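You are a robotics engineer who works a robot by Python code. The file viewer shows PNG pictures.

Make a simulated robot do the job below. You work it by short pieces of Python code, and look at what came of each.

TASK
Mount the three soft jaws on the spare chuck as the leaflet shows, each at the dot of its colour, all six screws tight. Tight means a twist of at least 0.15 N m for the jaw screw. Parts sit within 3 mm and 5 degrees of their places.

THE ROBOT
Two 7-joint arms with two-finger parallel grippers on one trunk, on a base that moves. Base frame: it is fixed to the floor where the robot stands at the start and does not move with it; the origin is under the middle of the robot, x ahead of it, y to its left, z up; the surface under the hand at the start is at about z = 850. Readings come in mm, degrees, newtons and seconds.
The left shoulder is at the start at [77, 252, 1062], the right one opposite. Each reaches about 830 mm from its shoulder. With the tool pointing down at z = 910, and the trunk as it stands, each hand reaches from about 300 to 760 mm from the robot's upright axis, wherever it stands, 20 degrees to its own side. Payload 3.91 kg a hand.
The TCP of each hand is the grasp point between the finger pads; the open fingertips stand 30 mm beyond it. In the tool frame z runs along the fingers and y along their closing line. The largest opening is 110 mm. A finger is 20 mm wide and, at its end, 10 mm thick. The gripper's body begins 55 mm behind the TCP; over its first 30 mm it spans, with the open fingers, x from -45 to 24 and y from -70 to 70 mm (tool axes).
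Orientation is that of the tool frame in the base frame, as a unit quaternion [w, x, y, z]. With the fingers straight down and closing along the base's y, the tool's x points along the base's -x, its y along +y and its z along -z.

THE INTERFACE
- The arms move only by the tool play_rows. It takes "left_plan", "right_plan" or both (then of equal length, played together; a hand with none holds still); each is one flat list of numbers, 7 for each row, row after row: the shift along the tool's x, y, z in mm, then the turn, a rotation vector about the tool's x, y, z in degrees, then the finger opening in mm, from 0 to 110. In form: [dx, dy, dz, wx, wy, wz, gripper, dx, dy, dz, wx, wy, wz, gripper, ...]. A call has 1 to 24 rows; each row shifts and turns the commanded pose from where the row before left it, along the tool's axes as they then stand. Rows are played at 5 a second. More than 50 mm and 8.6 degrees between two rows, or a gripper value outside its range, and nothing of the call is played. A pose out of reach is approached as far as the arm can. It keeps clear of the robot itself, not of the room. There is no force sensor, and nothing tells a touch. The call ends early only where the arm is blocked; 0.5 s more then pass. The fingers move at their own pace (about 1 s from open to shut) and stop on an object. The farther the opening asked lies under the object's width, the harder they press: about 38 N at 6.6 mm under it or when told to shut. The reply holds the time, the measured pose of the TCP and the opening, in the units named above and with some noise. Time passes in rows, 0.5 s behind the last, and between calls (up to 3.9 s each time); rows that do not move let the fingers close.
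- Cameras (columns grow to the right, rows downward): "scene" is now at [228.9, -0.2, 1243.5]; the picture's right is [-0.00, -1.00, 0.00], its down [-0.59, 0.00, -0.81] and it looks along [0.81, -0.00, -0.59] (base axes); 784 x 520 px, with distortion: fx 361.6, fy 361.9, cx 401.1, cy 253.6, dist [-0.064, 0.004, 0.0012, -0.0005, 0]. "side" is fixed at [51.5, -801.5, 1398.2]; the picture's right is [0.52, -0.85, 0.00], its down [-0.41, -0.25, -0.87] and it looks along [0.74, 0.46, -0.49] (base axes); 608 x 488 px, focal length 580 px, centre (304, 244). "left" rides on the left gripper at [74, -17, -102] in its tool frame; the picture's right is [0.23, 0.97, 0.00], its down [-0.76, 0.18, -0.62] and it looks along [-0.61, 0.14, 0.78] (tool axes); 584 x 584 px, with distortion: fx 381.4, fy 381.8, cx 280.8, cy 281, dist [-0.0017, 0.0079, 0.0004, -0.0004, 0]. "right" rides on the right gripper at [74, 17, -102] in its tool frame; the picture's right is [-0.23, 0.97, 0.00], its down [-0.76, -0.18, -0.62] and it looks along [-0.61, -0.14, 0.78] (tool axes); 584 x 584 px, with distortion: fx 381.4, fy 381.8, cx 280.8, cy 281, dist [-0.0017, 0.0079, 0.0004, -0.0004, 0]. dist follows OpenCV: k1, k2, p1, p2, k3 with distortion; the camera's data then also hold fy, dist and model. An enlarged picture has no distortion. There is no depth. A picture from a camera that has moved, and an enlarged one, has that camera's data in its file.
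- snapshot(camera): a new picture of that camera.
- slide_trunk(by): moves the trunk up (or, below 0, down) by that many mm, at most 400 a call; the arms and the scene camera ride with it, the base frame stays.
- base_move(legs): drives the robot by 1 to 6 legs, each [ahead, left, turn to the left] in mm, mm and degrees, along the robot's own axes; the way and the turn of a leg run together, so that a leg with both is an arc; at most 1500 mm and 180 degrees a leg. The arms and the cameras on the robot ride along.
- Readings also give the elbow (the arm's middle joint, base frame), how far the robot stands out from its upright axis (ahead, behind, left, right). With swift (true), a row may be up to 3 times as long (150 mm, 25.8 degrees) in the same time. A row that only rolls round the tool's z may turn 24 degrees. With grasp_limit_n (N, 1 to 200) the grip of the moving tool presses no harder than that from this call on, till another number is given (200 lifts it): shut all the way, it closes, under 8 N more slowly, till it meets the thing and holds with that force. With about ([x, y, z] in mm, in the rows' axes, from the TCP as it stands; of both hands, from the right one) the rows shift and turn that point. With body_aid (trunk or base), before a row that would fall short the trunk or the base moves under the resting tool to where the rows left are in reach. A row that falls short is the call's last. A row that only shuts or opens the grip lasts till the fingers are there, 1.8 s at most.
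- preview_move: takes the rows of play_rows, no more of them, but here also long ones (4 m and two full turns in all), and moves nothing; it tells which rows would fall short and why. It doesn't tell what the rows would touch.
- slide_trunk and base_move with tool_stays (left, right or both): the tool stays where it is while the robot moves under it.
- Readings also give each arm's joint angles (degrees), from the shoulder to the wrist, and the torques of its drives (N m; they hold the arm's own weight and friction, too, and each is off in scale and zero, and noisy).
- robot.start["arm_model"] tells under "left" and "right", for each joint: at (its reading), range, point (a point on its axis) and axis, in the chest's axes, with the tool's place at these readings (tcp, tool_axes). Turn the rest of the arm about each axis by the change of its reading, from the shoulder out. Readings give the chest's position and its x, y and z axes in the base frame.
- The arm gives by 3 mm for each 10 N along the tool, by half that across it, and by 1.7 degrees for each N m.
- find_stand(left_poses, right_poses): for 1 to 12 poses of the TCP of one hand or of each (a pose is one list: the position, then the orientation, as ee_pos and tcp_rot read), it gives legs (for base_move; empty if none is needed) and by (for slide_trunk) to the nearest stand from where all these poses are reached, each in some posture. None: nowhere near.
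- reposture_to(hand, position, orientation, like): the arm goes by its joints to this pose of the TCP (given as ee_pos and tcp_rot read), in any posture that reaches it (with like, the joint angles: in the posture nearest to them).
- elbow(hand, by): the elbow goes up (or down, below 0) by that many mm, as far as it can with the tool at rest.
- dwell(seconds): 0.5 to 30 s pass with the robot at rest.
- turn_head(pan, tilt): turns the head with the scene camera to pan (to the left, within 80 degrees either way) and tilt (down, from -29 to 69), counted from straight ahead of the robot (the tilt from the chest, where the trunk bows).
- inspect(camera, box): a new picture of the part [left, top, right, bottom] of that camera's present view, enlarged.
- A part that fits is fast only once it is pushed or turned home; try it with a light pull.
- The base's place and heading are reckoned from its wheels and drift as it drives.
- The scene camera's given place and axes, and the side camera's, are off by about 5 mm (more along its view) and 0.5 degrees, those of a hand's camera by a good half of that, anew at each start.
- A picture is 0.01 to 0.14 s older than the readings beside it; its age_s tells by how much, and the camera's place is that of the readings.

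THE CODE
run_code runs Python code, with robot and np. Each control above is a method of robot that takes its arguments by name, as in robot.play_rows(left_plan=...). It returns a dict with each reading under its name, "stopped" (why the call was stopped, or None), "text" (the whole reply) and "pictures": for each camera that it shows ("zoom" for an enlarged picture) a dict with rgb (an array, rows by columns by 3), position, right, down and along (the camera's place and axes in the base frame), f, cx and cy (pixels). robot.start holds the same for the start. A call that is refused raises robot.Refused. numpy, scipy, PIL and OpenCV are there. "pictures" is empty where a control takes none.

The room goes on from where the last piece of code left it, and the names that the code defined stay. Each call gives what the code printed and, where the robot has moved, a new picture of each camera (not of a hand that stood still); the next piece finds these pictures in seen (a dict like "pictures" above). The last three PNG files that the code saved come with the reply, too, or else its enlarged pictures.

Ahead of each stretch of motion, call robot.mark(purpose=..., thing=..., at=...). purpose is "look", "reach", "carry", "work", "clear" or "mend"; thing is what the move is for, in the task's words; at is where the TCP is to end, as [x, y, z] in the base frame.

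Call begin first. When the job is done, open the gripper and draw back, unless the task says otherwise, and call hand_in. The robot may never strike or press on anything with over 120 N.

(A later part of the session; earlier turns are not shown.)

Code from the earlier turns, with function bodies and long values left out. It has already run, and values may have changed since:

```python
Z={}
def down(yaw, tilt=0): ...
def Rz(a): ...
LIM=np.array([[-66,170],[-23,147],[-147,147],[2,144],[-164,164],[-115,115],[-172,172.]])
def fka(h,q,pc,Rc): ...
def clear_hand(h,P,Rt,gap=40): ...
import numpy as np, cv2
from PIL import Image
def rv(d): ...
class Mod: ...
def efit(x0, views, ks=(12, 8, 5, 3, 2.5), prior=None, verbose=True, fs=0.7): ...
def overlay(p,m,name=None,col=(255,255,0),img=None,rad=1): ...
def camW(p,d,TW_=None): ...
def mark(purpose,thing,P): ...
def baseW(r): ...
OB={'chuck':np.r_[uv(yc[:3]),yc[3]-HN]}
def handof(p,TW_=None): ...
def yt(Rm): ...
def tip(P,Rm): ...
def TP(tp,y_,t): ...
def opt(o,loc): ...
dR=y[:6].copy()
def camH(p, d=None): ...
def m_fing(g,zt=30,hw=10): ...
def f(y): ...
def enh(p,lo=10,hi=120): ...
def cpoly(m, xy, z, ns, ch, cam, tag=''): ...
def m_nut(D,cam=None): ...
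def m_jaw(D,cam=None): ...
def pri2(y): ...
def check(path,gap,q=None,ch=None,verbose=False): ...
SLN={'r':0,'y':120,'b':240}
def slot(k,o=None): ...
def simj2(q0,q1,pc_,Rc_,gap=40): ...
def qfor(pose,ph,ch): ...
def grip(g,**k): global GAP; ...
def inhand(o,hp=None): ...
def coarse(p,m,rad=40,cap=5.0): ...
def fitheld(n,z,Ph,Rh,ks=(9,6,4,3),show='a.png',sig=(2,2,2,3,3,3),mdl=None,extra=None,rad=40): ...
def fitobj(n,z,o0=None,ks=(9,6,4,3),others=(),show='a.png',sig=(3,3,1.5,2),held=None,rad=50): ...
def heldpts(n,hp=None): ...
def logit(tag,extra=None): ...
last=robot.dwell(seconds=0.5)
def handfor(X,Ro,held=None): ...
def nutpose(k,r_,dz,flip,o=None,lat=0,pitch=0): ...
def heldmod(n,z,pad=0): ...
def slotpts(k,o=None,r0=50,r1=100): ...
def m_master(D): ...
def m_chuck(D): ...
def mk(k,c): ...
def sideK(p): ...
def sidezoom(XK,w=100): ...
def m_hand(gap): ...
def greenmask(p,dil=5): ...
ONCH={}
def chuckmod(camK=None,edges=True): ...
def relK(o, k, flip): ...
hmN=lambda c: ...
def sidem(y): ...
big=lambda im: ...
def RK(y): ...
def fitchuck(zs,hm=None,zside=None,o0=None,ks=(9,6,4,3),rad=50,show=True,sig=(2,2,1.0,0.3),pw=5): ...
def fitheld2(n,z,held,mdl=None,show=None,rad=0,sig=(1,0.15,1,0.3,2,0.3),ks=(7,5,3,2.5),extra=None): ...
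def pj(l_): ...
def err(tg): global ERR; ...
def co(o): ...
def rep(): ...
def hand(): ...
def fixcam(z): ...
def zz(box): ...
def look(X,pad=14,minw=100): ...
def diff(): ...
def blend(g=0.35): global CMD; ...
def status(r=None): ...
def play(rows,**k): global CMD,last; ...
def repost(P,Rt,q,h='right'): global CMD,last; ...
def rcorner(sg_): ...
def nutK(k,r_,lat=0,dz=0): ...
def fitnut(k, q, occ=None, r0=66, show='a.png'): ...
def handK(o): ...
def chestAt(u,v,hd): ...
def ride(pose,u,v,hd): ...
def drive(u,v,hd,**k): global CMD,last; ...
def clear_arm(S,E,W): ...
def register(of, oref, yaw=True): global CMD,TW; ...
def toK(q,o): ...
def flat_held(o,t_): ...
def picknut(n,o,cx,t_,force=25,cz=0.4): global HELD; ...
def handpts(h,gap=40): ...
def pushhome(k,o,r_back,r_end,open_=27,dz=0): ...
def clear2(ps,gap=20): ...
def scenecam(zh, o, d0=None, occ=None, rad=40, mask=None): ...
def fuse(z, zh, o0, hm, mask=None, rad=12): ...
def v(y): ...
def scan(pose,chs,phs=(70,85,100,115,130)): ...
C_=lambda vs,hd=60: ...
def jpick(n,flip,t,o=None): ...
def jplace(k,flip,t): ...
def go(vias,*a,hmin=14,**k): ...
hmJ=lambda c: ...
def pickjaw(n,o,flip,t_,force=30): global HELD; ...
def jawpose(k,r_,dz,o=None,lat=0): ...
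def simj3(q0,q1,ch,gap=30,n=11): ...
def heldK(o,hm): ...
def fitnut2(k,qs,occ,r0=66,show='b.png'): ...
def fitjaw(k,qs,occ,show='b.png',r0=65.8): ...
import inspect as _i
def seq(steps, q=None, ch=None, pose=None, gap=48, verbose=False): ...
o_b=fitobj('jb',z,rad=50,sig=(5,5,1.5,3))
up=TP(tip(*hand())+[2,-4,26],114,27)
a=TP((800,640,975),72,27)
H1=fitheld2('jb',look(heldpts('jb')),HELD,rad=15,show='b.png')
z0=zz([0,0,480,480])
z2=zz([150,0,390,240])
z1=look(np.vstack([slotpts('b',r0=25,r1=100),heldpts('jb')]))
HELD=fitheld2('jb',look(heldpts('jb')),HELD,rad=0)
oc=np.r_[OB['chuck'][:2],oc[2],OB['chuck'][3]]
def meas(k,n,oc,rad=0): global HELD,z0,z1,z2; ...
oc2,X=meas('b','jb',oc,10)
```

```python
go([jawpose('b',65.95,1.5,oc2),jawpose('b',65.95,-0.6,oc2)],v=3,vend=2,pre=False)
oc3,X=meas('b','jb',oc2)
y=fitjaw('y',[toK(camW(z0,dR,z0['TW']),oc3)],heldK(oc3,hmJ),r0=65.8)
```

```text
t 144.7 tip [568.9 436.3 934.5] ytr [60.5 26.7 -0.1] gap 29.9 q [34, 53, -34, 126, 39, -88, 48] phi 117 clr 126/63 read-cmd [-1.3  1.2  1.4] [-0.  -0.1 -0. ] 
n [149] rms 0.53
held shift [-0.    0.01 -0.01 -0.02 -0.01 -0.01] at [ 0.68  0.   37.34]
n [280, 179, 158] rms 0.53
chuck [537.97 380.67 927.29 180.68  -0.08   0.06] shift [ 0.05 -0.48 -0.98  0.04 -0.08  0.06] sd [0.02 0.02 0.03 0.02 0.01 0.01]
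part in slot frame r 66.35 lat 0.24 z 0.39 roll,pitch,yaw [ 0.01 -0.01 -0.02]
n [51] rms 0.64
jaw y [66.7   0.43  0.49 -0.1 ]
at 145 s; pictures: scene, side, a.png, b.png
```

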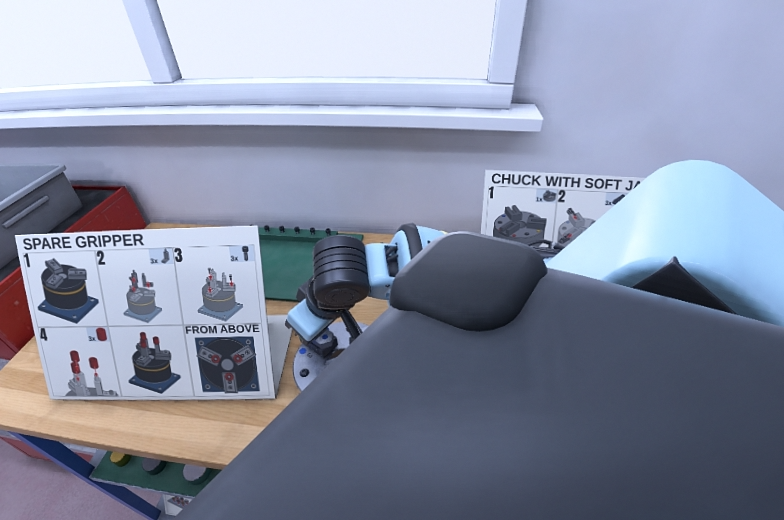

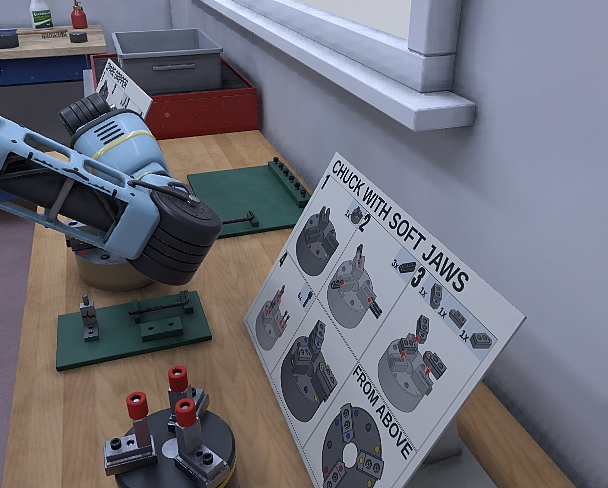

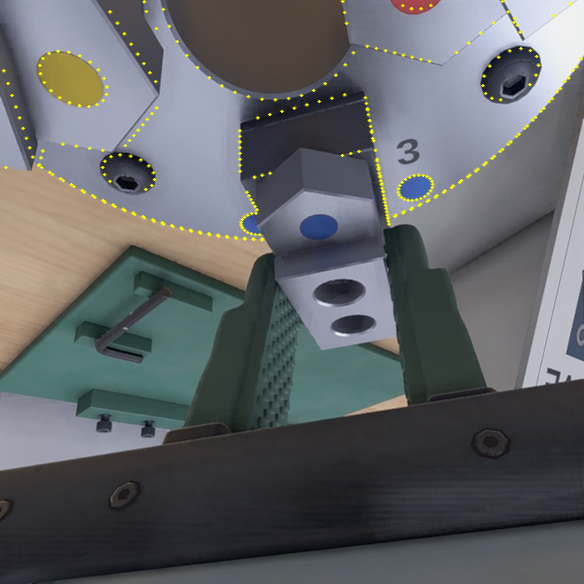

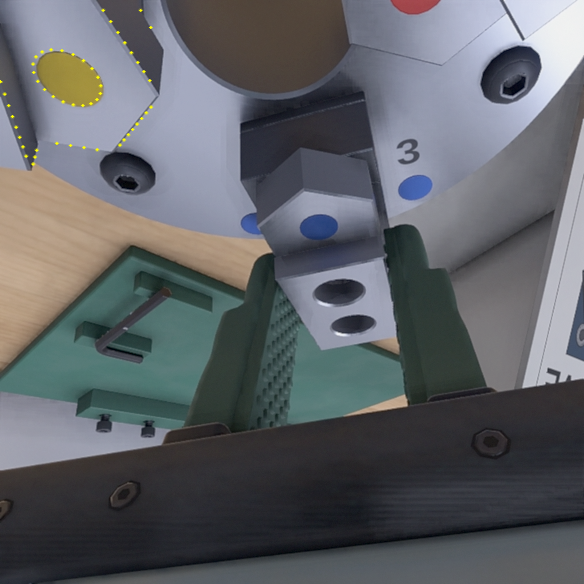

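```python
mark('clear','blue soft jaw',hand()[0]+[0,0,45])
P,Rm=hand();A=Rz(slot('b',oc3)[3])
go([(P+A@[-0.3,-0.15,0.95],Rm)],v=3,vend=2,pre=False,quiet=True);grip(46)
P,Rm=hand();go([(P+[0,0,25],Rm),(P+A@[-6,-6,48],Rm)],v=20,vend=6)
z0=zz([0,0,480,480]);z1=look(np.vstack([slotpts('b',r0=20,r1=100),opt(slot('b'),(92,0,22))]))
ONCH['jb']=('j',np.r_[Rz(SLN['b'])@[66,0,0.4],SLN['b']+180]);ONCH['jy']=('j',np.r_[Rz(SLN['y'])@[66.3,0.5,0.4],300.])
oc4=fitchuck([z0,z1],None,o0=oc2,sig=(2,2,1.5,0.6),rad=10)
y=fitjaw('b',[toK(camW(z1,dR,z1['TW']),oc4)],handK(oc4),r0=66)
y2=fitjaw('y',[toK(camW(z0,dR,z0['TW']),oc4)],handK(oc4),r0=66,show=None)
```

```text
gap 45.7
plan: rows 4 margin 13 arm 125 hand 67 lowest 1007 tip 70 err -0.0 q end [37, 56, -30, 130, 46, -93, 49] phi 117
t 146.9 tip [571.2 427.8 983.5] ytr [60.5 26.7 -0.1] gap 45.7 q [38, 55, -31, 130, 46, -93, 49] phi 118 clr 124/84 read-cmd [-1.   1.  -0.3] [ 0.   0.2 -0. ] 
n [467, 373] rms 0.60
chuck [537.7  381.27 928.36 180.6   -0.09   0.02] shift [-0.22  0.12  0.09 -0.05 -0.09  0.02] sd [0.03 0.03 0.05 0.02 0.02 0.02]
n [176] rms 0.62
jaw b [66.21  0.14  0.26 -0.14]
n [21] rms 0.42
jaw y [66.63  0.19  0.89  0.25]
at 147 s; pictures: scene, right, side, a.png, b.png
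```

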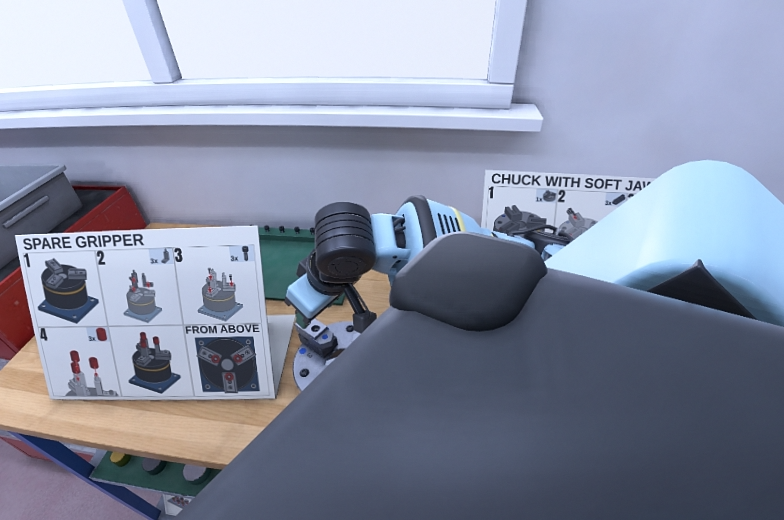

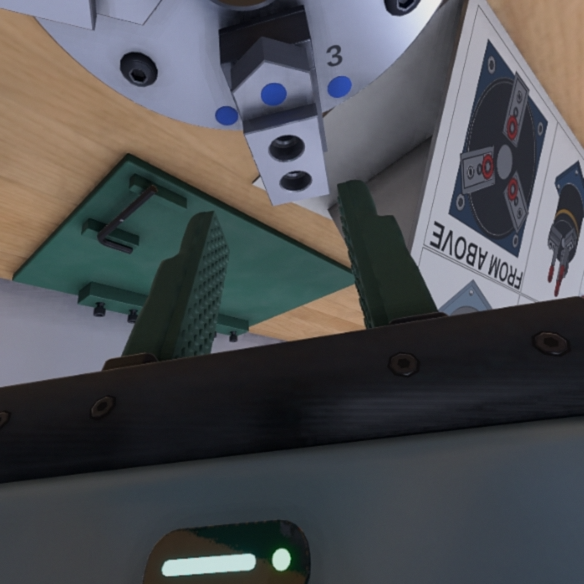

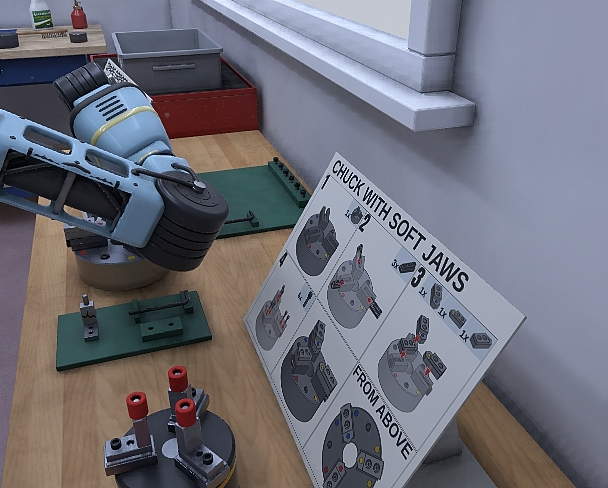

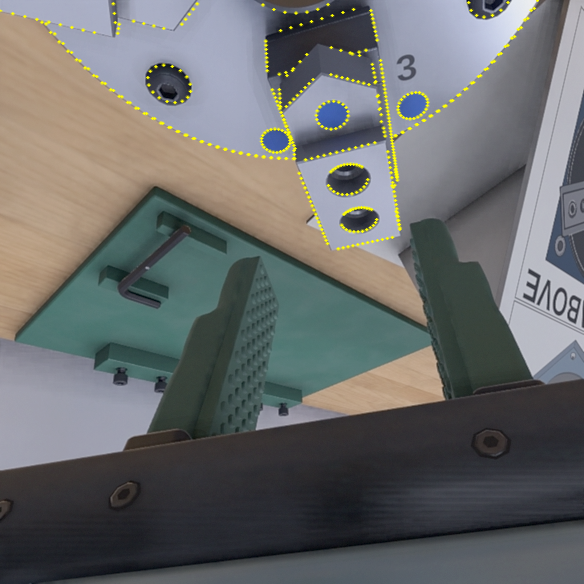

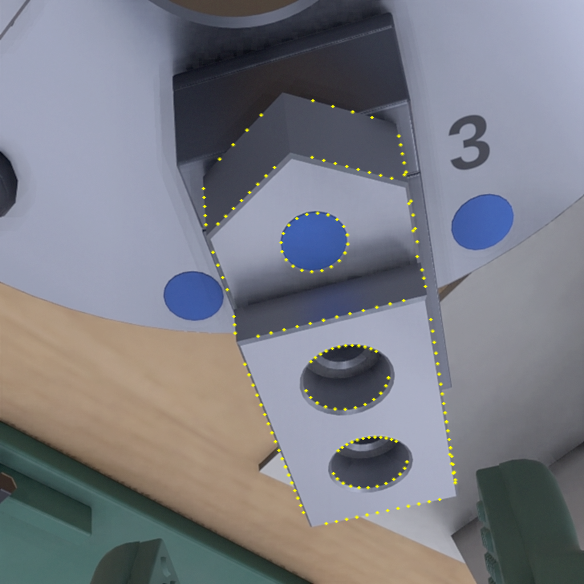

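```python
ONCH['jb']=('j',np.r_[Rz(SLN['b'])@[66.2,0.1,0.35],SLN['b']+180])
print(LIM)
def best(pose,ch,phs=(75,90,105,120,135)):
    out=[]
    for ph in phs:
        q=qfor(pose,ph,ch)
        if q is None: out.append((-99,-99));continue
        S,E,W,*_=fka('right',q,*ch);out.append((clear_arm(S,E,W),np.minimum(q-LIM[:,0],LIM[:,1]-q).min()))
    return np.array(out)
for s in ('s5','s3','s1','s0'):
    for v0 in (250,300,350):
        ch=chestAt(97,v0,60);row=[]
        for t in (15,25,35):
            bb=None
            for ps_ in (0,15,30,45,60):
                p=TP(OB[s][:3]-[0,0,5],ps_,t);p2=(p[0]+[0,0,30],p[1]);b=np.minimum(best(p,ch,(105,120)),best(p2,ch,(105,120))).min(0);h=min(clear_hand('right',*p,25)[0],clear_hand('right',*p2,25)[0])
                sc=min(b[0],h,b[1]*2)
                if bb is None or sc>bb[0]: bb=(sc,ps_,b[0],h,b[1])
            row.append('t%d: psi%d arm%d hand%d m%d'%(t,*bb[1:]))
        print(s,v0,' | '.join(row))
```

```text
[[ -66.  170.]
 [ -23.  147.]
 [-147.  147.]
 [   2.  144.]
 [-164.  164.]
 [-115.  115.]
 [-172.  172.]]
s5 250 t15: psi0 arm-99 hand1 m-99 | t25: psi15 arm35 hand35 m26 | t35: psi0 arm60 hand65 m35
s5 300 t15: psi15 arm0 hand0 m20 | t25: psi0 arm37 hand37 m39 | t35: psi0 arm67 hand65 m40
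s5 350 t15: psi0 arm1 hand1 m34 | t25: psi0 arm37 hand37 m35 | t35: psi0 arm68 hand65 m38
s3 250 t15: psi0 arm-99 hand1 m-99 | t25: psi0 arm-99 hand38 m-99 | t35: psi0 arm-99 hand65 m-99
s3 300 t15: psi0 arm-99 hand1 m-99 | t25: psi0 arm-99 hand38 m-99 | t35: psi30 arm57 hand50 m38
s3 350 t15: psi0 arm-99 hand1 m-99 | t25: psi15 arm35 hand35 m34 | t35: psi30 arm62 hand50 m52
s1 250 t15: psi0 arm-99 hand1 m-99 | t25: psi0 arm-99 hand38 m-99 | t35: psi0 arm-99 hand65 m-99
s1 300 t15: psi0 arm-99 hand1 m-99 | t25: psi0 arm-99 hand38 m-99 | t35: psi0 arm-99 hand65 m-99
s1 350 t15: psi0 arm-99 hand1 m-99 | t25: psi0 arm-99 hand38 m-99 | t35: psi45 arm13 hand34 m14
s0 250 t15: psi0 arm-99 hand1 m-99 | t25: psi0 arm-99 hand38 m-99 | t35: psi0 arm-99 hand65 m-99
s0 300 t15: psi0 arm-99 hand1 m-99 | t25: psi0 arm-99 hand38 m-99 | t35: psi0 arm-99 hand65 m-99
s0 350 t15: psi0 arm-99 hand1 m-99 | t25: psi0 arm-99 hand38 m-99 | t35: psi0 arm-99 hand65 m-99
at 147 s; pictures: none, as the robot has not moved
```

```python
for s in ('s5','s4','s3','s2','s1','s0'):
    vs=np.round(OB[s][1]-np.array([270,230,190,150]),-1)
    for v0 in vs:
        ch=chestAt(97,v0,60);row=[]
        for t in (24,30):
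            bb=None
            for ps_ in (0,15,30,45):
                p=TP(OB[s][:3]-[0,0,5],ps_,t);p2=(p[0]+[0,0,30],p[1]);b=np.minimum(best(p,ch,(105,120)),best(p2,ch,(105,120)));h=min(clear_hand('right',*p,25)[0],clear_hand('right',*p2,25)[0])
                sc=min(b[:,0].min(),h,b[:,1].min()*2)
                if bb is None or sc>bb[0]: bb=(sc,ps_,b[0,0],b[1,0],h,b[:,1].min())
            row.append('t%d: psi%d arm%d/%d hand%d m%d'%(t,*bb[1:]))
        print(s,v0,' | '.join(row))
for k,ps_ in (('y',120.6),('b',60.6),('r',0.6),('r',180.6)):
    for r_ in (55,77):
        p=TP(opt(slot(k),(r_,0,26)),ps_,25);print(k,ps_,r_,'hand',clear_hand('right',*p,20)[0].round());scan(p,C_([150,200,250,300]),(100,115))
```

```text
s5 240.0 t24: psi30 arm24/24 hand24 m21 | t30: psi15 arm53/53 hand51 m33
s5 280.0 t24: psi0 arm34/34 hand34 m29 | t30: psi0 arm57/57 hand56 m40
s5 320.0 t24: psi0 arm34/34 hand34 m37 | t30: psi0 arm57/57 hand56 m38
s5 360.0 t24: psi0 arm34/34 hand34 m35 | t30: psi0 arm57/57 hand56 m36
s4 280.0 t24: psi30 arm24/24 hand24 m19 | t30: psi15 arm53/53 hand51 m32
s4 320.0 t24: psi0 arm34/34 hand34 m28 | t30: psi15 arm53/53 hand51 m45
s4 360.0 t24: psi0 arm34/34 hand34 m37 | t30: psi0 arm56/52 hand56 m38
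s4 400.0 t24: psi0 arm34/34 hand34 m35 | t30: psi0 arm57/53 hand56 m36
s3 330.0 t24: psi15 arm31/29 hand31 m19 | t30: psi30 arm45/45 hand44 m40
s3 370.0 t24: psi15 arm31/31 hand31 m40 | t30: psi15 arm51/46 hand52 m45
s3 410.0 t24: psi0 arm34/34 hand34 m36 | t30: psi15 arm54/48 hand52 m43
s3 450.0 t24: psi0 arm34/34 hand34 m34 | t30: psi15 arm53/47 hand52 m42
s2 370.0 t24: psi30 arm24/24 hand24 m25 | t30: psi30 arm40/35 hand44 m39
s2 410.0 t24: psi15 arm31/27 hand31 m39 | t30: psi30 arm45/41 hand44 m49
s2 450.0 t24: psi15 arm31/31 hand31 m40 | t30: psi30 arm45/42 hand44 m48
s2 490.0 t24: psi15 arm31/31 hand31 m39 | t30: psi30 arm45/39 hand44 m47
s1 410.0 t24: psi45 arm14/11 hand14 m20 | t30: psi45 arm31/31 hand28 m37
s1 450.0 t24: psi30 arm24/19 hand24 m41 | t30: psi45 arm31/31 hand28 m48
s1 490.0 t24: psi30 arm24/23 hand24 m44 | t30: psi45 arm31/31 hand28 m51
s1 530.0 t24: psi30 arm24/22 hand24 m42 | t30: psi45 arm31/31 hand28 m50
s0 450.0 t24: psi45 arm-6/-12 hand14 m18 | t30: psi45 arm14/5 hand29 m36
s0 490.0 t24: psi45 arm6/-4 hand14 m38 | t30: psi45 arm23/14 hand29 m48
s0 530.0 t24: psi45 arm10/0 hand14 m46 | t30: psi45 arm25/15 hand29 m51
s0 570.0 t24: psi45 arm9/-3 hand14 m44 | t30: psi45 arm21/12 hand29 m50
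y 120.6 55 hand 151.0
    150 141/m23/72 133/m23/60 q4 120
    200 148/m17/73 145/m17/60 q4 126
    250 158/m13/69 155/m13/57 q4 130
    300 167/m10/62 165/m10/51 q4 133
y 120.6 77 hand 134.0
    150 138/m23/73 135/m23/61 q4 120
    200 144/m18/72 142/m18/60 q4 125
    250 151/m14/67 149/m14/56 q4 129
    300 161/m12/59 158/m12/50 q4 131
b 60.6 55 hand 75.0
    150 129/m24/56 121/m24/50 q4 119
    200 128/m16/64 121/m16/55 q4 127
    250 135/m8/70 130/m8/59 q4 135
    300 149/m2/73 149/m2/59 q4 141
b 60.6 77 hand 54.0
    150 129/m29/54 122/m26/48 q4 114
    200 127/m20/62 120/m20/54 q4 123
    250 129/m12/68 126/m12/58 q4 131
    300 129/m6/73 129/m6/60 q4 137
r 0.6 55 hand 124.0
    150 153/m3/39 x q4 123
    200 143/m1/45 x q4 133
    250 137/m0/51 x q4 142
    300 x x 
r 0.6 77 hand 140.0
    150 163/m1/36 x q4 123
    200 154/m0/41 x q4 133
    250 x x 
    300 x x 
r 180.6 55 hand 74.0
    150 97/m31/54 97/m18/48 q4 105
    200 97/m29/62 97/m17/54 q4 114
    250 97/m21/68 97/m16/58 q4 122
    300 97/m14/73 97/m13/60 q4 129
r 180.6 77 hand 84.0
    150 106/m32/54 106/m19/48 q4 108
    200 106/m26/61 106/m18/53 q4 117
    250 106/m18/68 106/m17/58 q4 125
    300 106/m11/72 106/m11/60 q4 132
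at 147 s; pictures: none, as the robot has not moved
```

```python
print([ (k,type(v)) for k,v in Z.items()])
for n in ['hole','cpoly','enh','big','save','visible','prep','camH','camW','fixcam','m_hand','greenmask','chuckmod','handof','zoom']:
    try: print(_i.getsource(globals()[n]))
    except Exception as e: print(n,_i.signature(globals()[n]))
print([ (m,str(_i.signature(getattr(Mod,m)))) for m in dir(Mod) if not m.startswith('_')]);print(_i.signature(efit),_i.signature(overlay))
Image.fromarray(np.hstack([enh(z,5,140) for z in Z['scr']])).save('a.png')
```

```text
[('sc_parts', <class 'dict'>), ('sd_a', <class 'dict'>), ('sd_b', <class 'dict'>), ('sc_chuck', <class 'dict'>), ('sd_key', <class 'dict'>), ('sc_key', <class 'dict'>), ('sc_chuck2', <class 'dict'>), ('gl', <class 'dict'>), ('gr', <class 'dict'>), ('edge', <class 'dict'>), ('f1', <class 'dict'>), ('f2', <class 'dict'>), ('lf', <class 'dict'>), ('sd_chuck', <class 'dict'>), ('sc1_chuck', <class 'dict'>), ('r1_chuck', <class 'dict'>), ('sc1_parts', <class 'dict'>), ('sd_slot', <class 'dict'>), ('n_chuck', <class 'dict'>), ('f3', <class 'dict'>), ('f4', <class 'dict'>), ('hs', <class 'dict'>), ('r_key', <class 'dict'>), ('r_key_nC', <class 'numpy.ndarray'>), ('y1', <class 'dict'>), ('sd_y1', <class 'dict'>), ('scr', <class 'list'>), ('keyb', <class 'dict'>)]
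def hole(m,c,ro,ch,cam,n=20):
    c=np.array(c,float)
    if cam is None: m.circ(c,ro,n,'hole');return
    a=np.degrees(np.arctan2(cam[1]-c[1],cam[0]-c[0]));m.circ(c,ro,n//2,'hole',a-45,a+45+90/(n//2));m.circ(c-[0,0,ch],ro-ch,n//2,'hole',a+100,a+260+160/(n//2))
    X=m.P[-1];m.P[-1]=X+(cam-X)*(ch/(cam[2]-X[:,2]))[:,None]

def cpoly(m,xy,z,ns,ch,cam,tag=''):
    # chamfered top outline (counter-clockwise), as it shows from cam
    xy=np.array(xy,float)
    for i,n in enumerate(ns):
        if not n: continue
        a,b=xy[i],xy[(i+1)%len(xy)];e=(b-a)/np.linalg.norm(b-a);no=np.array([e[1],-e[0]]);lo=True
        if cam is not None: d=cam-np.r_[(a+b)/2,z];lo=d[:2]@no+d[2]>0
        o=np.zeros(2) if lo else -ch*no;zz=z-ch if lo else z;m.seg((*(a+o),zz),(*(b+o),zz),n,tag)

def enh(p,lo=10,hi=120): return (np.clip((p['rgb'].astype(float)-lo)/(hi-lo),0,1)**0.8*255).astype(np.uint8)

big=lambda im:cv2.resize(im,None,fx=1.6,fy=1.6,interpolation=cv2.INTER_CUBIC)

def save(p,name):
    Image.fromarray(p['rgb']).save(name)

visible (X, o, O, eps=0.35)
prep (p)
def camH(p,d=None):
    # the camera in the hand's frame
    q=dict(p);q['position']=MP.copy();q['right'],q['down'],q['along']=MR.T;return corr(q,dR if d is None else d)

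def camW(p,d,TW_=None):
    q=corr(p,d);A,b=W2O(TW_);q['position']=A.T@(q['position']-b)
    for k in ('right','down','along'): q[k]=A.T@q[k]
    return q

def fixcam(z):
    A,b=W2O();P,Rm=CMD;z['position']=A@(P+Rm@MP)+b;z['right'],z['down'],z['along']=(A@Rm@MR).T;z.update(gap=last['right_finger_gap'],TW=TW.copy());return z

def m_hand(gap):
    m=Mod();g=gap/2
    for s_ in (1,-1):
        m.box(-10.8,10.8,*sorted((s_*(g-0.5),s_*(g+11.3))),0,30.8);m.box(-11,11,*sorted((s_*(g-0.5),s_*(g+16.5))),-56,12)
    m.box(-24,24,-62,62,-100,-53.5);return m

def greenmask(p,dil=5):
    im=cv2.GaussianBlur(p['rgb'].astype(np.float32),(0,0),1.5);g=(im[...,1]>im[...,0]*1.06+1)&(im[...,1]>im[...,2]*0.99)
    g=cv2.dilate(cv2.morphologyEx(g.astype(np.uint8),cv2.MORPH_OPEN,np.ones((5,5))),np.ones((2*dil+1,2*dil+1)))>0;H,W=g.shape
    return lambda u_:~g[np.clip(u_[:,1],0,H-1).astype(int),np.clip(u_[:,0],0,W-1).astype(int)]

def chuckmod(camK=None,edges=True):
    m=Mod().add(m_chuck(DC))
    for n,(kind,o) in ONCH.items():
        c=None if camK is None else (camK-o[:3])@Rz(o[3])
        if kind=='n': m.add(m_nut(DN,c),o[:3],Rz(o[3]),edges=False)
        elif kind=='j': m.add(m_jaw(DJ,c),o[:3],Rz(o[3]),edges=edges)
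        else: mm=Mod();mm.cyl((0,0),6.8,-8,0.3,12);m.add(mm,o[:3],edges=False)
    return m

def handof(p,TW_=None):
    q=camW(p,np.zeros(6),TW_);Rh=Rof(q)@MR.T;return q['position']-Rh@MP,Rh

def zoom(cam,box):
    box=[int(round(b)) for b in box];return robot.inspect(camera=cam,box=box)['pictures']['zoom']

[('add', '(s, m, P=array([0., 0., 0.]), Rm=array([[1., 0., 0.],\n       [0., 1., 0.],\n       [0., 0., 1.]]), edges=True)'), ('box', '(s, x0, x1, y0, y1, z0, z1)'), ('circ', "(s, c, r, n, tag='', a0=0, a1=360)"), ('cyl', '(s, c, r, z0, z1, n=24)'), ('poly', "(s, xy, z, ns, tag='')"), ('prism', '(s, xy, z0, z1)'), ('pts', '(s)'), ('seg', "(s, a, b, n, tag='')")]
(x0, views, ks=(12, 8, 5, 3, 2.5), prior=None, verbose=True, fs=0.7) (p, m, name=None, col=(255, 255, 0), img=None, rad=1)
at 147 s; pictures: a.png
```

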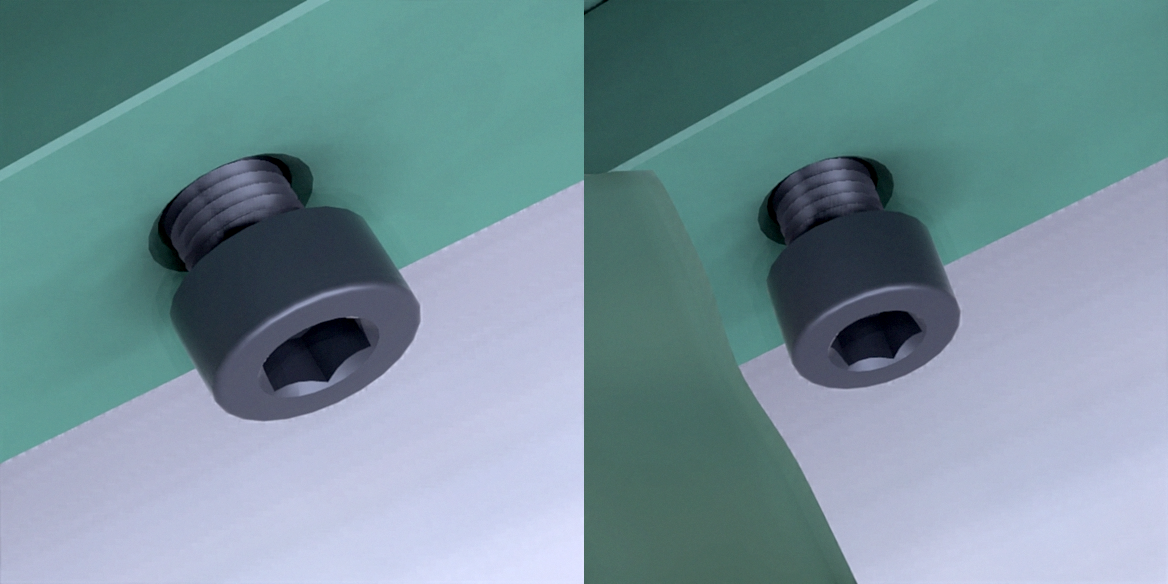

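```python
DS=dict(r=6.5,h=8.0,c=0.6,cb=0.3,rs=3.9,L=25.0,ct=0.7,rm=3.75)
def m_scr(cam=None,D=None,shown=None,mouth=False):
    # origin: middle of the head's top; shown: length of the shank that can be seen (None: all)
    D=D or DS;m=Mod();r_,h,c,cb,rs,L=[D[k] for k in 'r h c cb rs L'.split()]
    if cam is not None:
        a=np.degrees(np.arctan2(cam[1],cam[0]));d=np.hypot(cam[0],cam[1]);up=cam[2]>0
        m.circ((0,0,-0.3*c),r_-0.3*c,16,'top',a+100,a+260+160/16)
        m.circ((0,0,-h+0.3*cb),r_-0.3*cb,16,'bot',a-80,a+80+160/16)
        for g in (1,-1):
            b=np.radians(a)+g*np.arccos(r_/d);e=np.array([np.cos(b),np.sin(b)]);m.seg((*(r_*e),-1),(*(r_*e),-h+0.6),8,'side')
            b=np.radians(a)+g*np.arccos(rs/d);e=np.array([np.cos(b),np.sin(b)]);l=(L-1.2) if shown is None else shown
            if l>1.5: m.seg((*(rs*e),-h-1),(*(rs*e),-h-l),int(l),'shank')
        if shown is None: m.circ((0,0,-h-L+0.3*D['ct']),rs-0.7*D['ct'],10,'tip',a-60,a+60+12)
        if mouth: m.circ((0,0,0),D['rm'],8,'mouth',a-60,a+60+15)
    m.cyl((0,0),r_-0.7,-h+0.3,-0.6,12);m.cyl((0,0),rs-0.7,-h-L+0.8,-h,8);return m
def fitscr(z,o0,rad=40,show='a.png',sig=(4,4,1.0),shown=5,occ=None):
    q=camW(z,dR,z['TW']);o0=np.array(o0[:3],float);oc_=Mod().add(m_hand(z['gap']),*handof(z,z['TW']),edges=False)
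    def v(y): return q,Mod().add(m_scr(q['position']-y,shown=shown),y).add(oc_,edges=False)
    y0=o0.copy()
    if rad: d,e=coarse(*v(y0),rad);y0+=d-e*d[2]/e[2]*0.7
    y,sd=efit(y0,[v],ks=(12,8,5,4),prior=lambda y:(y-o0)/np.array(sig));print('screw',y,'shift',y-o0,'sd',sd)
    im=overlay(*v(y),img=enh(q,5,140))
    if show: Image.fromarray(im).save(show)
    return y,im
ims=[]
for z in Z['scr']:
    q=camW(z,dR,z['TW']);ray=q['along']+q['right']*(292-q['cx'])/q['f']+q['down']*(340-q['cy'])/q['f'];X=q['position']+ray*(892.6-q['position'][2])/ray[2];print(X,z['gap'])
    y,im=fitscr(z,X,rad=80,sig=(6,6,3));ims.append(im)
Image.fromarray(np.hstack(ims)).save('a.png')
```

```text
[918.86 599.48 892.6 ] 48.4
n [50] rms 0.62
screw [918.77 600.22 894.85] shift [-0.09  0.73  2.25] sd [0.16 0.02 0.12]
[921.99 557.88 892.6 ] 48.4
n [46] rms 0.56
screw [919.27 558.44 894.51] shift [-2.72  0.55  1.91] sd [0.18 0.04 0.13]
at 147 s; pictures: a.png
```

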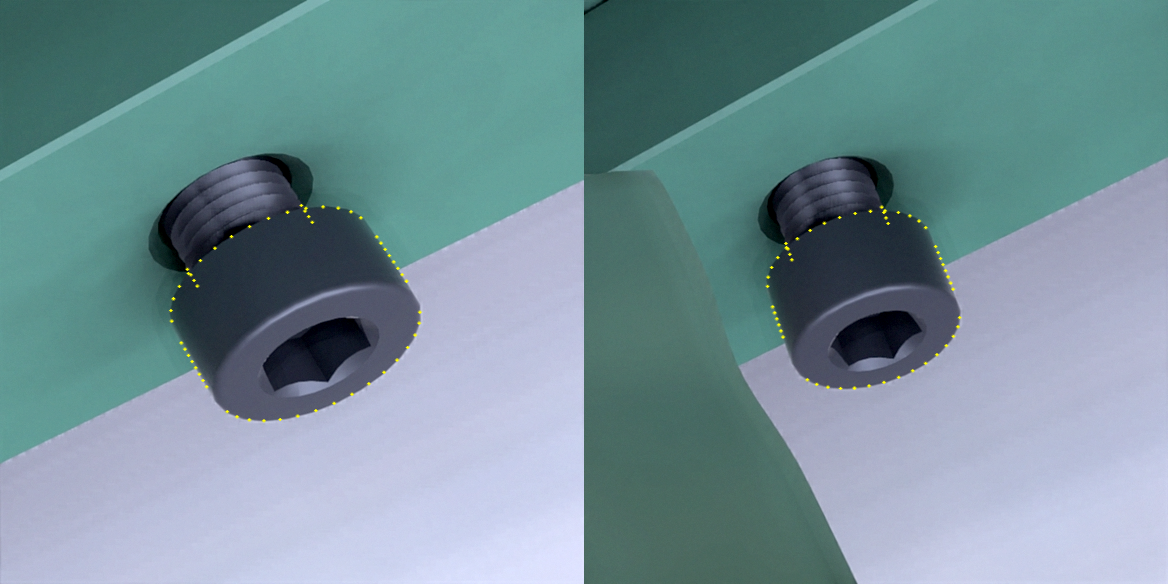

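```python
register(oc4,OB['chuck'])
for i in range(6): OB['s%d'%i][2]=894.7
OB['s3'][:2]=[919.2,598.0]
def spick(X,ps_,t,s0=4.5,dep=7.5):
    e=Rz(ps_)[:,0];return TP(np.array(X[:3])+s0*e+[0,0,-dep+s0*np.tan(np.radians(t))],ps_,t)
JT=21.8
def holeW(k,i,o=None):
    # i=0 inner, 1 outer; the mouth of the counterbore
    o=OB['chuck'] if o is None else o;j=ONCH['j'+k][1];return opt(o,j[:3]*[1,1,0]+Rz(j[3])@[11-22*i,0,JT])
def up_(p,h): return (p[0]+[0,0,h],p[1])
t=30
pk=spick(OB['s5'],20,t);pl=spick(holeW('y',0)+[0,0,8+4],120.6,t);pk2=spick(OB['s4'],20,t);pl2=spick(holeW('y',1)+[0,0,8+4],120.6,t)
mid=TP((760,420,985),50,30)
seq([[TP((660,390,1000),50,29),TP((790,400,985),30,30)],(97,290,60),[up_(pk,22)],[pk],[up_(pk,30),TP((850,480,975),30,30),TP((680,370,1010),85,30),up_(pl,32)],[pl],[up_(pl,25),TP((680,380,1005),85,30),TP((850,510,965),30,30),up_(pk2,22)],[pk2],[up_(pk2,30),TP((850,510,975),30,30),TP((680,370,1010),85,30),up_(pl2,32)],[pl2]],gap=26)
```

```text
TW [-4.47  2.2   0.85]
plan: rows 8 margin 14 arm 117 hand 88 lowest 1041 tip 88 err -0.0 q end [40, 60, -23, 101, 43, -85, 50] phi 116
drive (97, 290, 60) [ 69.  68. 180.] [787. 485. 985.]
plan: rows 6 margin 29 arm 51 hand 46 lowest 968 tip 48 err -0.0 q end [60, 44, -29, 54, 33, -69, 36] phi 127
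plan: rows 2 margin 47 arm 58 hand 46 lowest 946 tip 48 err -0.0 q end [59, 43, -29, 52, 33, -66, 35] phi 127
plan: rows 17 margin 10 arm 43 hand 43 lowest 960 tip 49 err -0.0 q end [40, 113, -58, 133, 116, -35, -54] phi 58
plan: rows 3 margin 11 arm 172 hand 145 lowest 1014 tip 165 err -0.0 q end [37, 110, -60, 132, 112, -31, -53] phi 57
plan: rows 17 margin 9 arm 51 hand 46 lowest 968 tip 48 err -0.0 q end [67, 37, -31, 42, 30, -66, 33] phi 132
plan: rows 2 margin 36 arm 58 hand 46 lowest 946 tip 48 err -0.0 q end [67, 36, -31, 39, 29, -63, 33] phi 132
plan: rows 17 margin 12 arm 42 hand 42 lowest 960 tip 49 err -0.0 q end [-27, 52, 47, 132, 91, -90, -45] phi 116
plan: rows 3 margin 12 arm 150 hand 128 lowest 1014 tip 186 err -0.0 q end [-27, 50, 42, 130, 87, -86, -48] phi 115
at 147 s; pictures: none, as the robot has not moved
```

```python
PLAN=[('s5',240,18,30,'b',1,60.6,240),('s4',295,18,30,'b',0,60.6,205),('s3',345,25,30,'y',0,105,170),('s2',390,30,30,'y',1,105,170),('s1',450,42,30,'r',1,150,220),('s0',510,45,32,'r',0,150,220)]
def wp(s,vp,ps_,t): return TP((825,min(OB[s][1]-60,vp+170),980),ps_+8,t)
steps=[];vb=203
for s,vp,ps_,t,k,i,pl_,v1 in PLAN:
    pk=spick(OB[s],ps_,t);pl=spick(holeW(k,i)+[0,0,12],pl_,t);w=wp(s,vp,ps_,t)
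    w0=(w[0]+[0,vb-vp,0],w[1]);m0=TP((680,395,1005),(yt(w[1])[0]+(pl_ if not steps else plp))/2,t)
    steps+=[([up_(prev,25)] if steps else [])+[m0,w0],(97,vp,60),[up_(pk,22),pk]]
    m1=TP((680,395,1010),(yt(w[1])[0]+pl_)/2,t)
    steps+=[[up_(pk,28),w]]+([(97,v1,60)] if v1!=vp else [])+[[m1,up_(pl,34),pl]];vb=v1;prev=pl;plp=pl_
seq(steps,gap=26)
```

```text
plan: rows 9 margin 14 arm 100 hand 85 lowest 1036 tip 85 err -0.0 q end [38, 62, -21, 96, 44, -82, 49] phi 114
drive (97, 240, 60) [ 91. 111. 145.] [822. 408. 980.]
plan: rows 7 margin 31 arm 45 hand 45 lowest 946 tip 48 err -0.0 q end [70, 34, -33, 34, 28, -62, 35] phi 133
plan: rows 7 margin 31 arm 42 hand 42 lowest 962 tip 48 err -0.0 q end [40, 62, -20, 97, 44, -83, 49] phi 115
plan: rows 10 margin 10 arm 114 hand 58 lowest 1014 tip 55 err -0.0 q end [31, 59, -29, 132, 41, -85, 49] phi 114
plan: rows 10 margin 10 arm 111 hand 63 lowest 1028 tip 57 err -0.0 q end [40, 62, -20, 97, 44, -83, 49] phi 115
drive (97, 295, 60) [ 98.  97. 148.] [825. 465. 980.]
plan: rows 7 margin 31 arm 46 hand 46 lowest 946 tip 48 err -0.0 q end [66, 36, -32, 40, 29, -64, 36] phi 131
plan: rows 7 margin 31 arm 42 hand 42 lowest 961 tip 48 err -0.0 q end [40, 62, -20, 97, 43, -83, 48] phi 115
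drive (97, 205, 60) [ 98.  97. 148.] [825. 375. 980.]
plan: rows 10 margin 11 arm 105 hand 79 lowest 1014 tip 71 err -0.0 q end [35, 55, -32, 131, 39, -88, 49] phi 117
plan: rows 10 margin 12 arm 93 hand 84 lowest 1028 tip 72 err -0.0 q end [38, 64, -19, 97, 48, -79, 41] phi 113
drive (97, 345, 60) [ 81.  76. 148.] [825. 515. 980.]
plan: rows 7 margin 35 arm 42 hand 42 lowest 946 tip 49 err -0.0 q end [63, 39, -30, 44, 33, -63, 28] phi 130
plan: rows 7 margin 35 arm 39 hand 39 lowest 960 tip 50 err -0.0 q end [38, 63, -19, 97, 47, -79, 41] phi 114
drive (97, 170, 60) [ 81.  76. 148.] [825. 340. 980.]
plan: rows 12 margin 13 arm 88 hand 108 lowest 1014 tip 138 err -0.0 q end [14, 78, -16, 128, 76, -57, -5] phi 93
plan: rows 11 margin 13 arm 77 hand 98 lowest 1029 tip 140 err -0.0 q end [37, 65, -18, 96, 50, -77, 36] phi 113
drive (97, 390, 60) [ 62.  62. 148.] [825. 560. 980.]
plan: rows 7 margin 37 arm 34 hand 38 lowest 946 tip 49 err -0.0 q end [62, 40, -29, 46, 37, -62, 22] phi 130
plan: rows 7 margin 37 arm 35 hand 35 lowest 960 tip 49 err -0.0 q end [36, 64, -18, 96, 50, -77, 36] phi 113
drive (97, 170, 60) [ 62.  62. 148.] [825. 340. 980.]
plan: rows 12 margin 13 arm 83 hand 103 lowest 1014 tip 143 err -0.0 q end [2, 90, -11, 128, 81, -45, -7] phi 79
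plan: rows 11 margin 13 arm 64 hand 87 lowest 1027 tip 143 err -0.0 q end [34, 66, -14, 94, 58, -73, 21] phi 112
drive (97, 450, 60) [ 43.  73. 148.] [825. 620. 980.]
plan: rows 7 margin 41 arm 25 hand 25 lowest 946 tip 50 err -0.0 q end [58, 44, -25, 49, 45, -61, 6] phi 129
plan: rows 7 margin 41 arm 24 hand 24 lowest 959 tip 50 err -0.0 q end [34, 66, -14, 94, 58, -73, 21] phi 112
drive (97, 220, 60) [ 43.  73. 148.] [825. 390. 980.]
plan: rows 16 margin 11 arm 82 hand 88 lowest 1014 tip 114 err -0.0 q end [28, 62, -24, 129, 86, -81, -43] phi 111
plan: rows 16 margin 12 arm 73 hand 87 lowest 1027 tip 115 err -0.0 q end [25, 71, -10, 97, 62, -66, 18] phi 106
drive (97, 510, 60) [ 30.  79. 148.] [825. 663. 980.]
plan: rows 7 margin 45 arm 13 hand 27 lowest 941 tip 50 err -0.0 q end [52, 48, -23, 55, 49, -59, 4] phi 126
plan: rows 7 margin 45 arm 15 hand 27 lowest 954 tip 51 err -0.0 q end [25, 71, -10, 97, 62, -66, 18] phi 106
drive (97, 220, 60) [ 30.  79. 148.] [825. 373. 980.]
plan: rows 16 margin 15 arm 76 hand 88 lowest 1009 tip 115 err -0.0 q end [26, 63, -21, 125, 90, -79, -49] phi 110
at 147 s; pictures: none, as the robot has not moved
```

```python
s,vp,ps_,t,k,i,pl_,v1=PLAN[0]
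pk=spick(OB[s],ps_,t);w=wp(s,vp,ps_,t);vb=baseW(last)[0][1]
mark('reach','jaw screw',pk[0])
go([TP((680,395,1000),43,29),(w[0]+[0,vb-vp,0],w[1])],gap=26,v=42)
drive(97,vp,60)
go([up_(pk,22)],v=30,vend=8)
def scrpts(X): return np.array(X[:3])+np.array([[a,b,c] for a in (-7,7) for b in (-7,7) for c in (0,-15)])
z=look(scrpts(OB[s]),pad=18);X,im=fitscr(z,OB[s],rad=100,sig=(5,5,1.5))
```

```text
plan: rows 8 margin 14 arm 100 hand 85 lowest 1036 tip 87 err -0.0 q end [38, 62, -21, 96, 44, -82, 49] phi 114
t 149.0 tip [823.7 373.4 980. ] ytr [26.  30.  -0.1] gap 25.5 q [39, 62, -22, 96, 43, -83, 49] phi 114 clr 100/107 read-cmd [-2.5  1.5 -0.1] [-0.2 -0.  -0. ] 
ride clearance [101. 109. 150. 978.]
base [ 96.89 244.69] 60.6 None
t 150.4 tip [818.5 417.4 979.9] ytr [26.3 30.  -0.1] gap 25.5 q [38, 62, -22, 96, 43, -82, 49] phi 114 clr 116/112 read-cmd [-0.8 -7.1 -0.1] [ 0.1 -0.  -0.3] 
plan: rows 7 margin 31 arm 52 hand 46 lowest 968 tip 48 err -0.0 q end [70, 34, -33, 34, 29, -63, 34] phi 133
t 152.3 tip [923.6 511.7 911.5] ytr [17.9 30.   0.1] gap 25.5 q [68, 35, -31, 36, 28, -64, 34] phi 133 clr 54/47 read-cmd [-1.  -4.4 -0.5] [ 0.1  0.1 -0.1] 
n [50] rms 0.60
screw [918.88 518.53 893.89] shift [-1.05  5.82 -0.81] sd [0.13 0.03 0.1 ]
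at 152 s; pictures: scene, right, left, side, a.png
```

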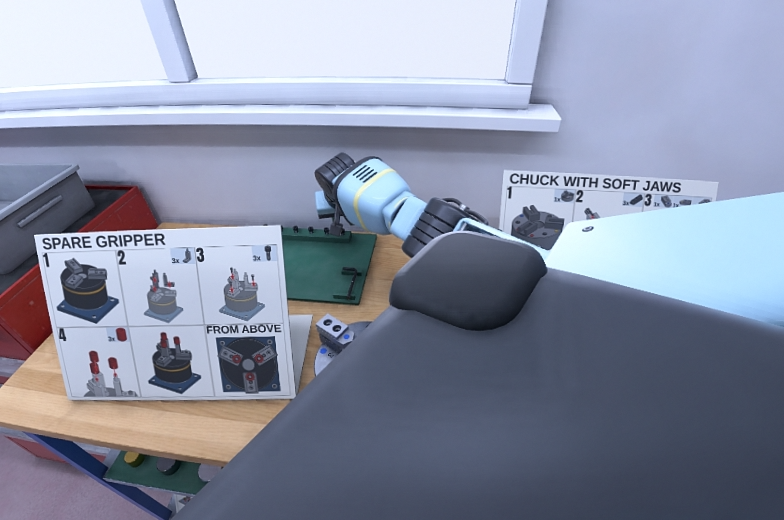

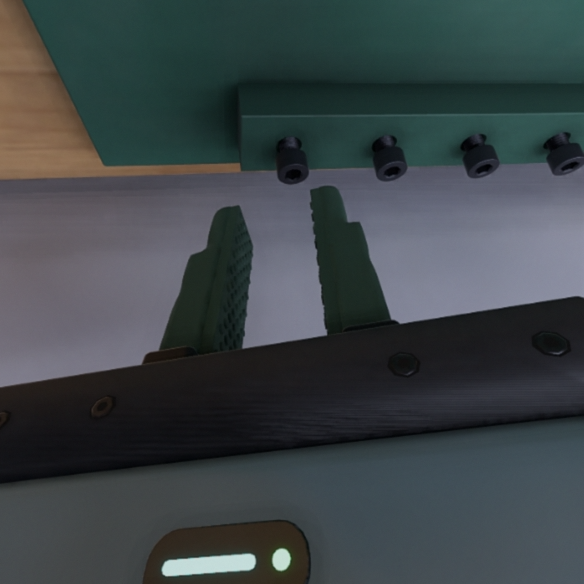

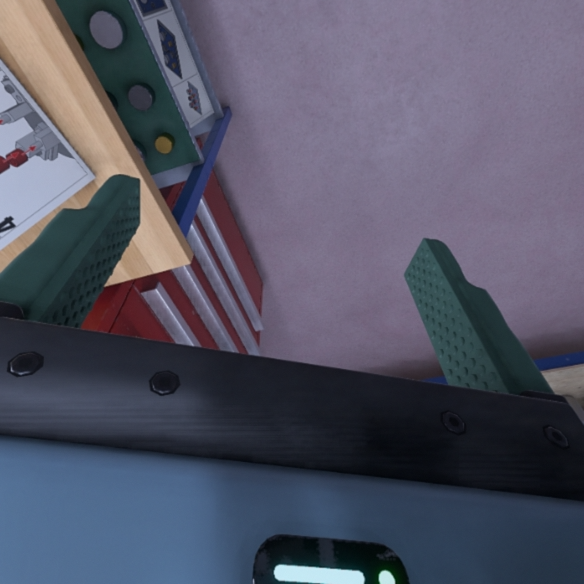

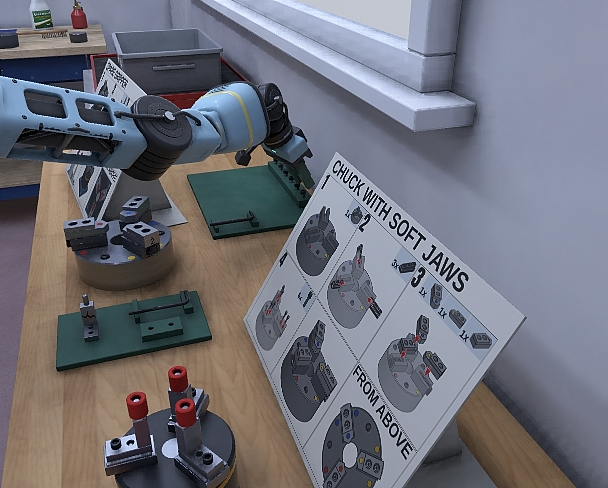

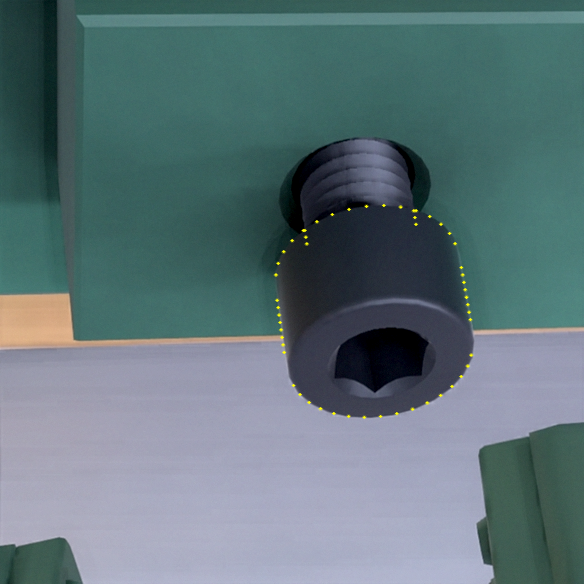

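```python
pk=spick(X,ps_,t)
go([up_(pk,12),pk],v=12,vend=4,pre=False)
z=look(scrpts(X),pad=18);X2,im=fitscr(z,X,rad=20,sig=(1.5,1.5,1.0));P,Rm=hand();print('head top in hand',(X2-P)@Rm,'wanted',(X-P)@Rm)
```

```text
t 153.4 tip [923.2 519.9 889. ] ytr [18. 30.  0.] gap 25.5 q [71, 31, -32, 26, 27, -58, 32] phi 135 clr 69/47 read-cmd [ 0.5 -3.3 -0.3] [ 0.2  0.1 -0.1] 
n [50] rms 0.62
screw [918.45 518.68 893.74] shift [-0.43  0.15 -0.15] sd [0.13 0.02 0.08]
head top in hand [ 1.84  0.27 23.45] wanted [ 1.45 -0.   23.5 ]
at 153 s; pictures: scene, right, side, a.png
```

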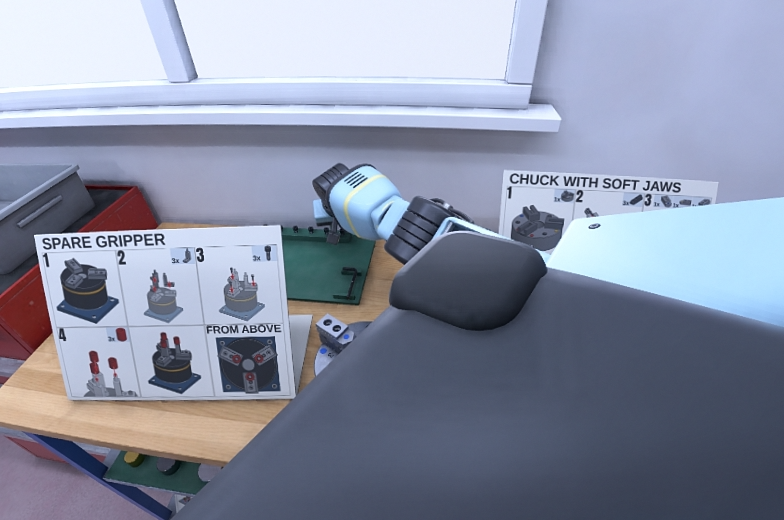

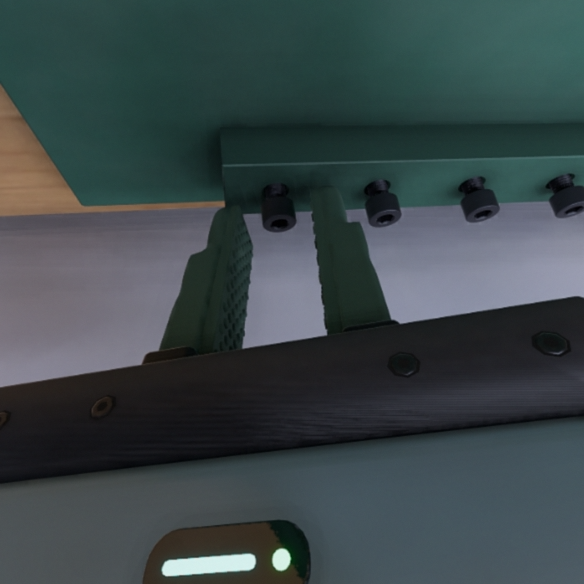

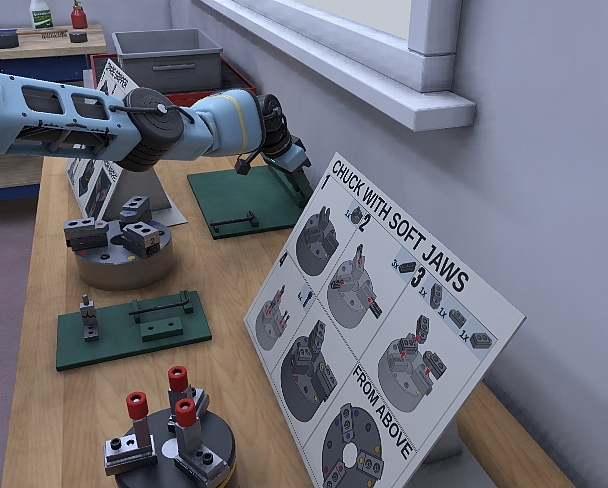

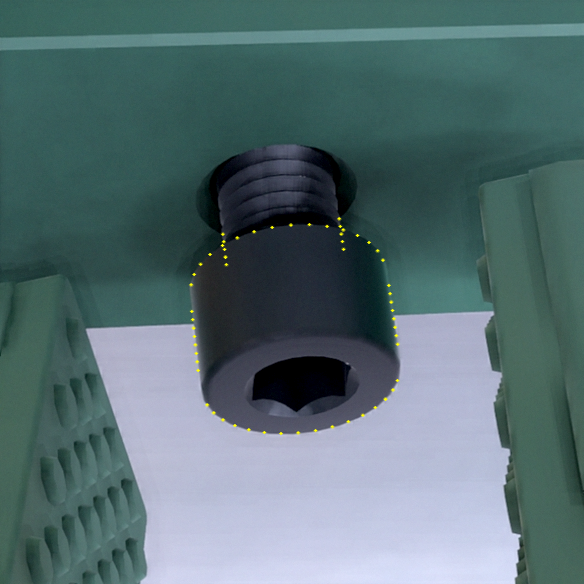

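```python
hmS=lambda c=None: m_scr(c)
def scrheld(show='b.png',shown=None,rad=0,sig=(0.7,0.15,0.7,0.3,3,0.01)):
    global HELD
    P,Rm=hand();pts=np.array([[a,b,c] for a in (-7,7) for b in (-7,7) for c in (0,-33 if shown is None else -15)])
    z=look((pts@HELD[1].T+HELD[0])@Rm.T+P,pad=12);q=camH(z);Ph,Rh=HELD;occ=m_hand(z['gap']+1.6)
    ps=lambda y:(Ph+y[:3],rv([y[3],y[4],0])@Rh)
    def v(y):
        Pp,Rp=ps(y);return q,Mod().add(m_scr((q['position']-Pp)@Rp,shown=shown),Pp,Rp).add(occ,edges=False)
    y,sd=efit(np.zeros(5),[v],ks=(12,8,5,4),prior=lambda y:3*y/np.array(sig[:5]));HELD=ps(y)
    print('held shift',y,'head',HELD[0],'tip',HELD[0]-33*HELD[1][:,2],'lean',np.degrees((Rm@HELD[1])[:2,2]),'gap',z['gap'])
    if show: Image.fromarray(overlay(*v(y),img=enh(q,5,160))).save(show)
    return y
grip(3,grasp_limit_n=18)
Ph=(X2-P)@Rm;Ph[1]=0;HELD=(Ph,down(0,t).T);scrheld(shown=5,show='a.png')
assert 10.5<last['right_finger_gap']<14
mark('carry','jaw screw',spick(holeW(k,i)+[0,0,12],pl_,t)[0])
go([up_(hand(),27)],v=10,vend=5,pre=False)
scrheld()
```

```text
gap 12.3
n [38] rms 0.80
held shift [-0.29  0.08  0.14 -0.06 -0.51] head [ 1.54  0.08 23.59] tip [17.79  0.11 52.31] lean [-0.47 -0.2 ] gap 12.3
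t 156.4 tip [923.2 519.9 916. ] ytr [18. 30.  0.] gap 12.3 q [70, 34, -32, 33, 27, -64, 34] phi 135 clr 52/47 read-cmd [-1.  -4.5  0.3] [-0.2  0.  -0.2] 
n [89] rms 1.06
held shift [-0.06  0.13  0.3  -0.42 -1.92] head [ 1.48  0.21 23.89] tip [16.76  0.45 53.14] lean [-2.17 -1.15] gap 12.3
at 156 s; pictures: scene, right, side, a.png, b.png
```

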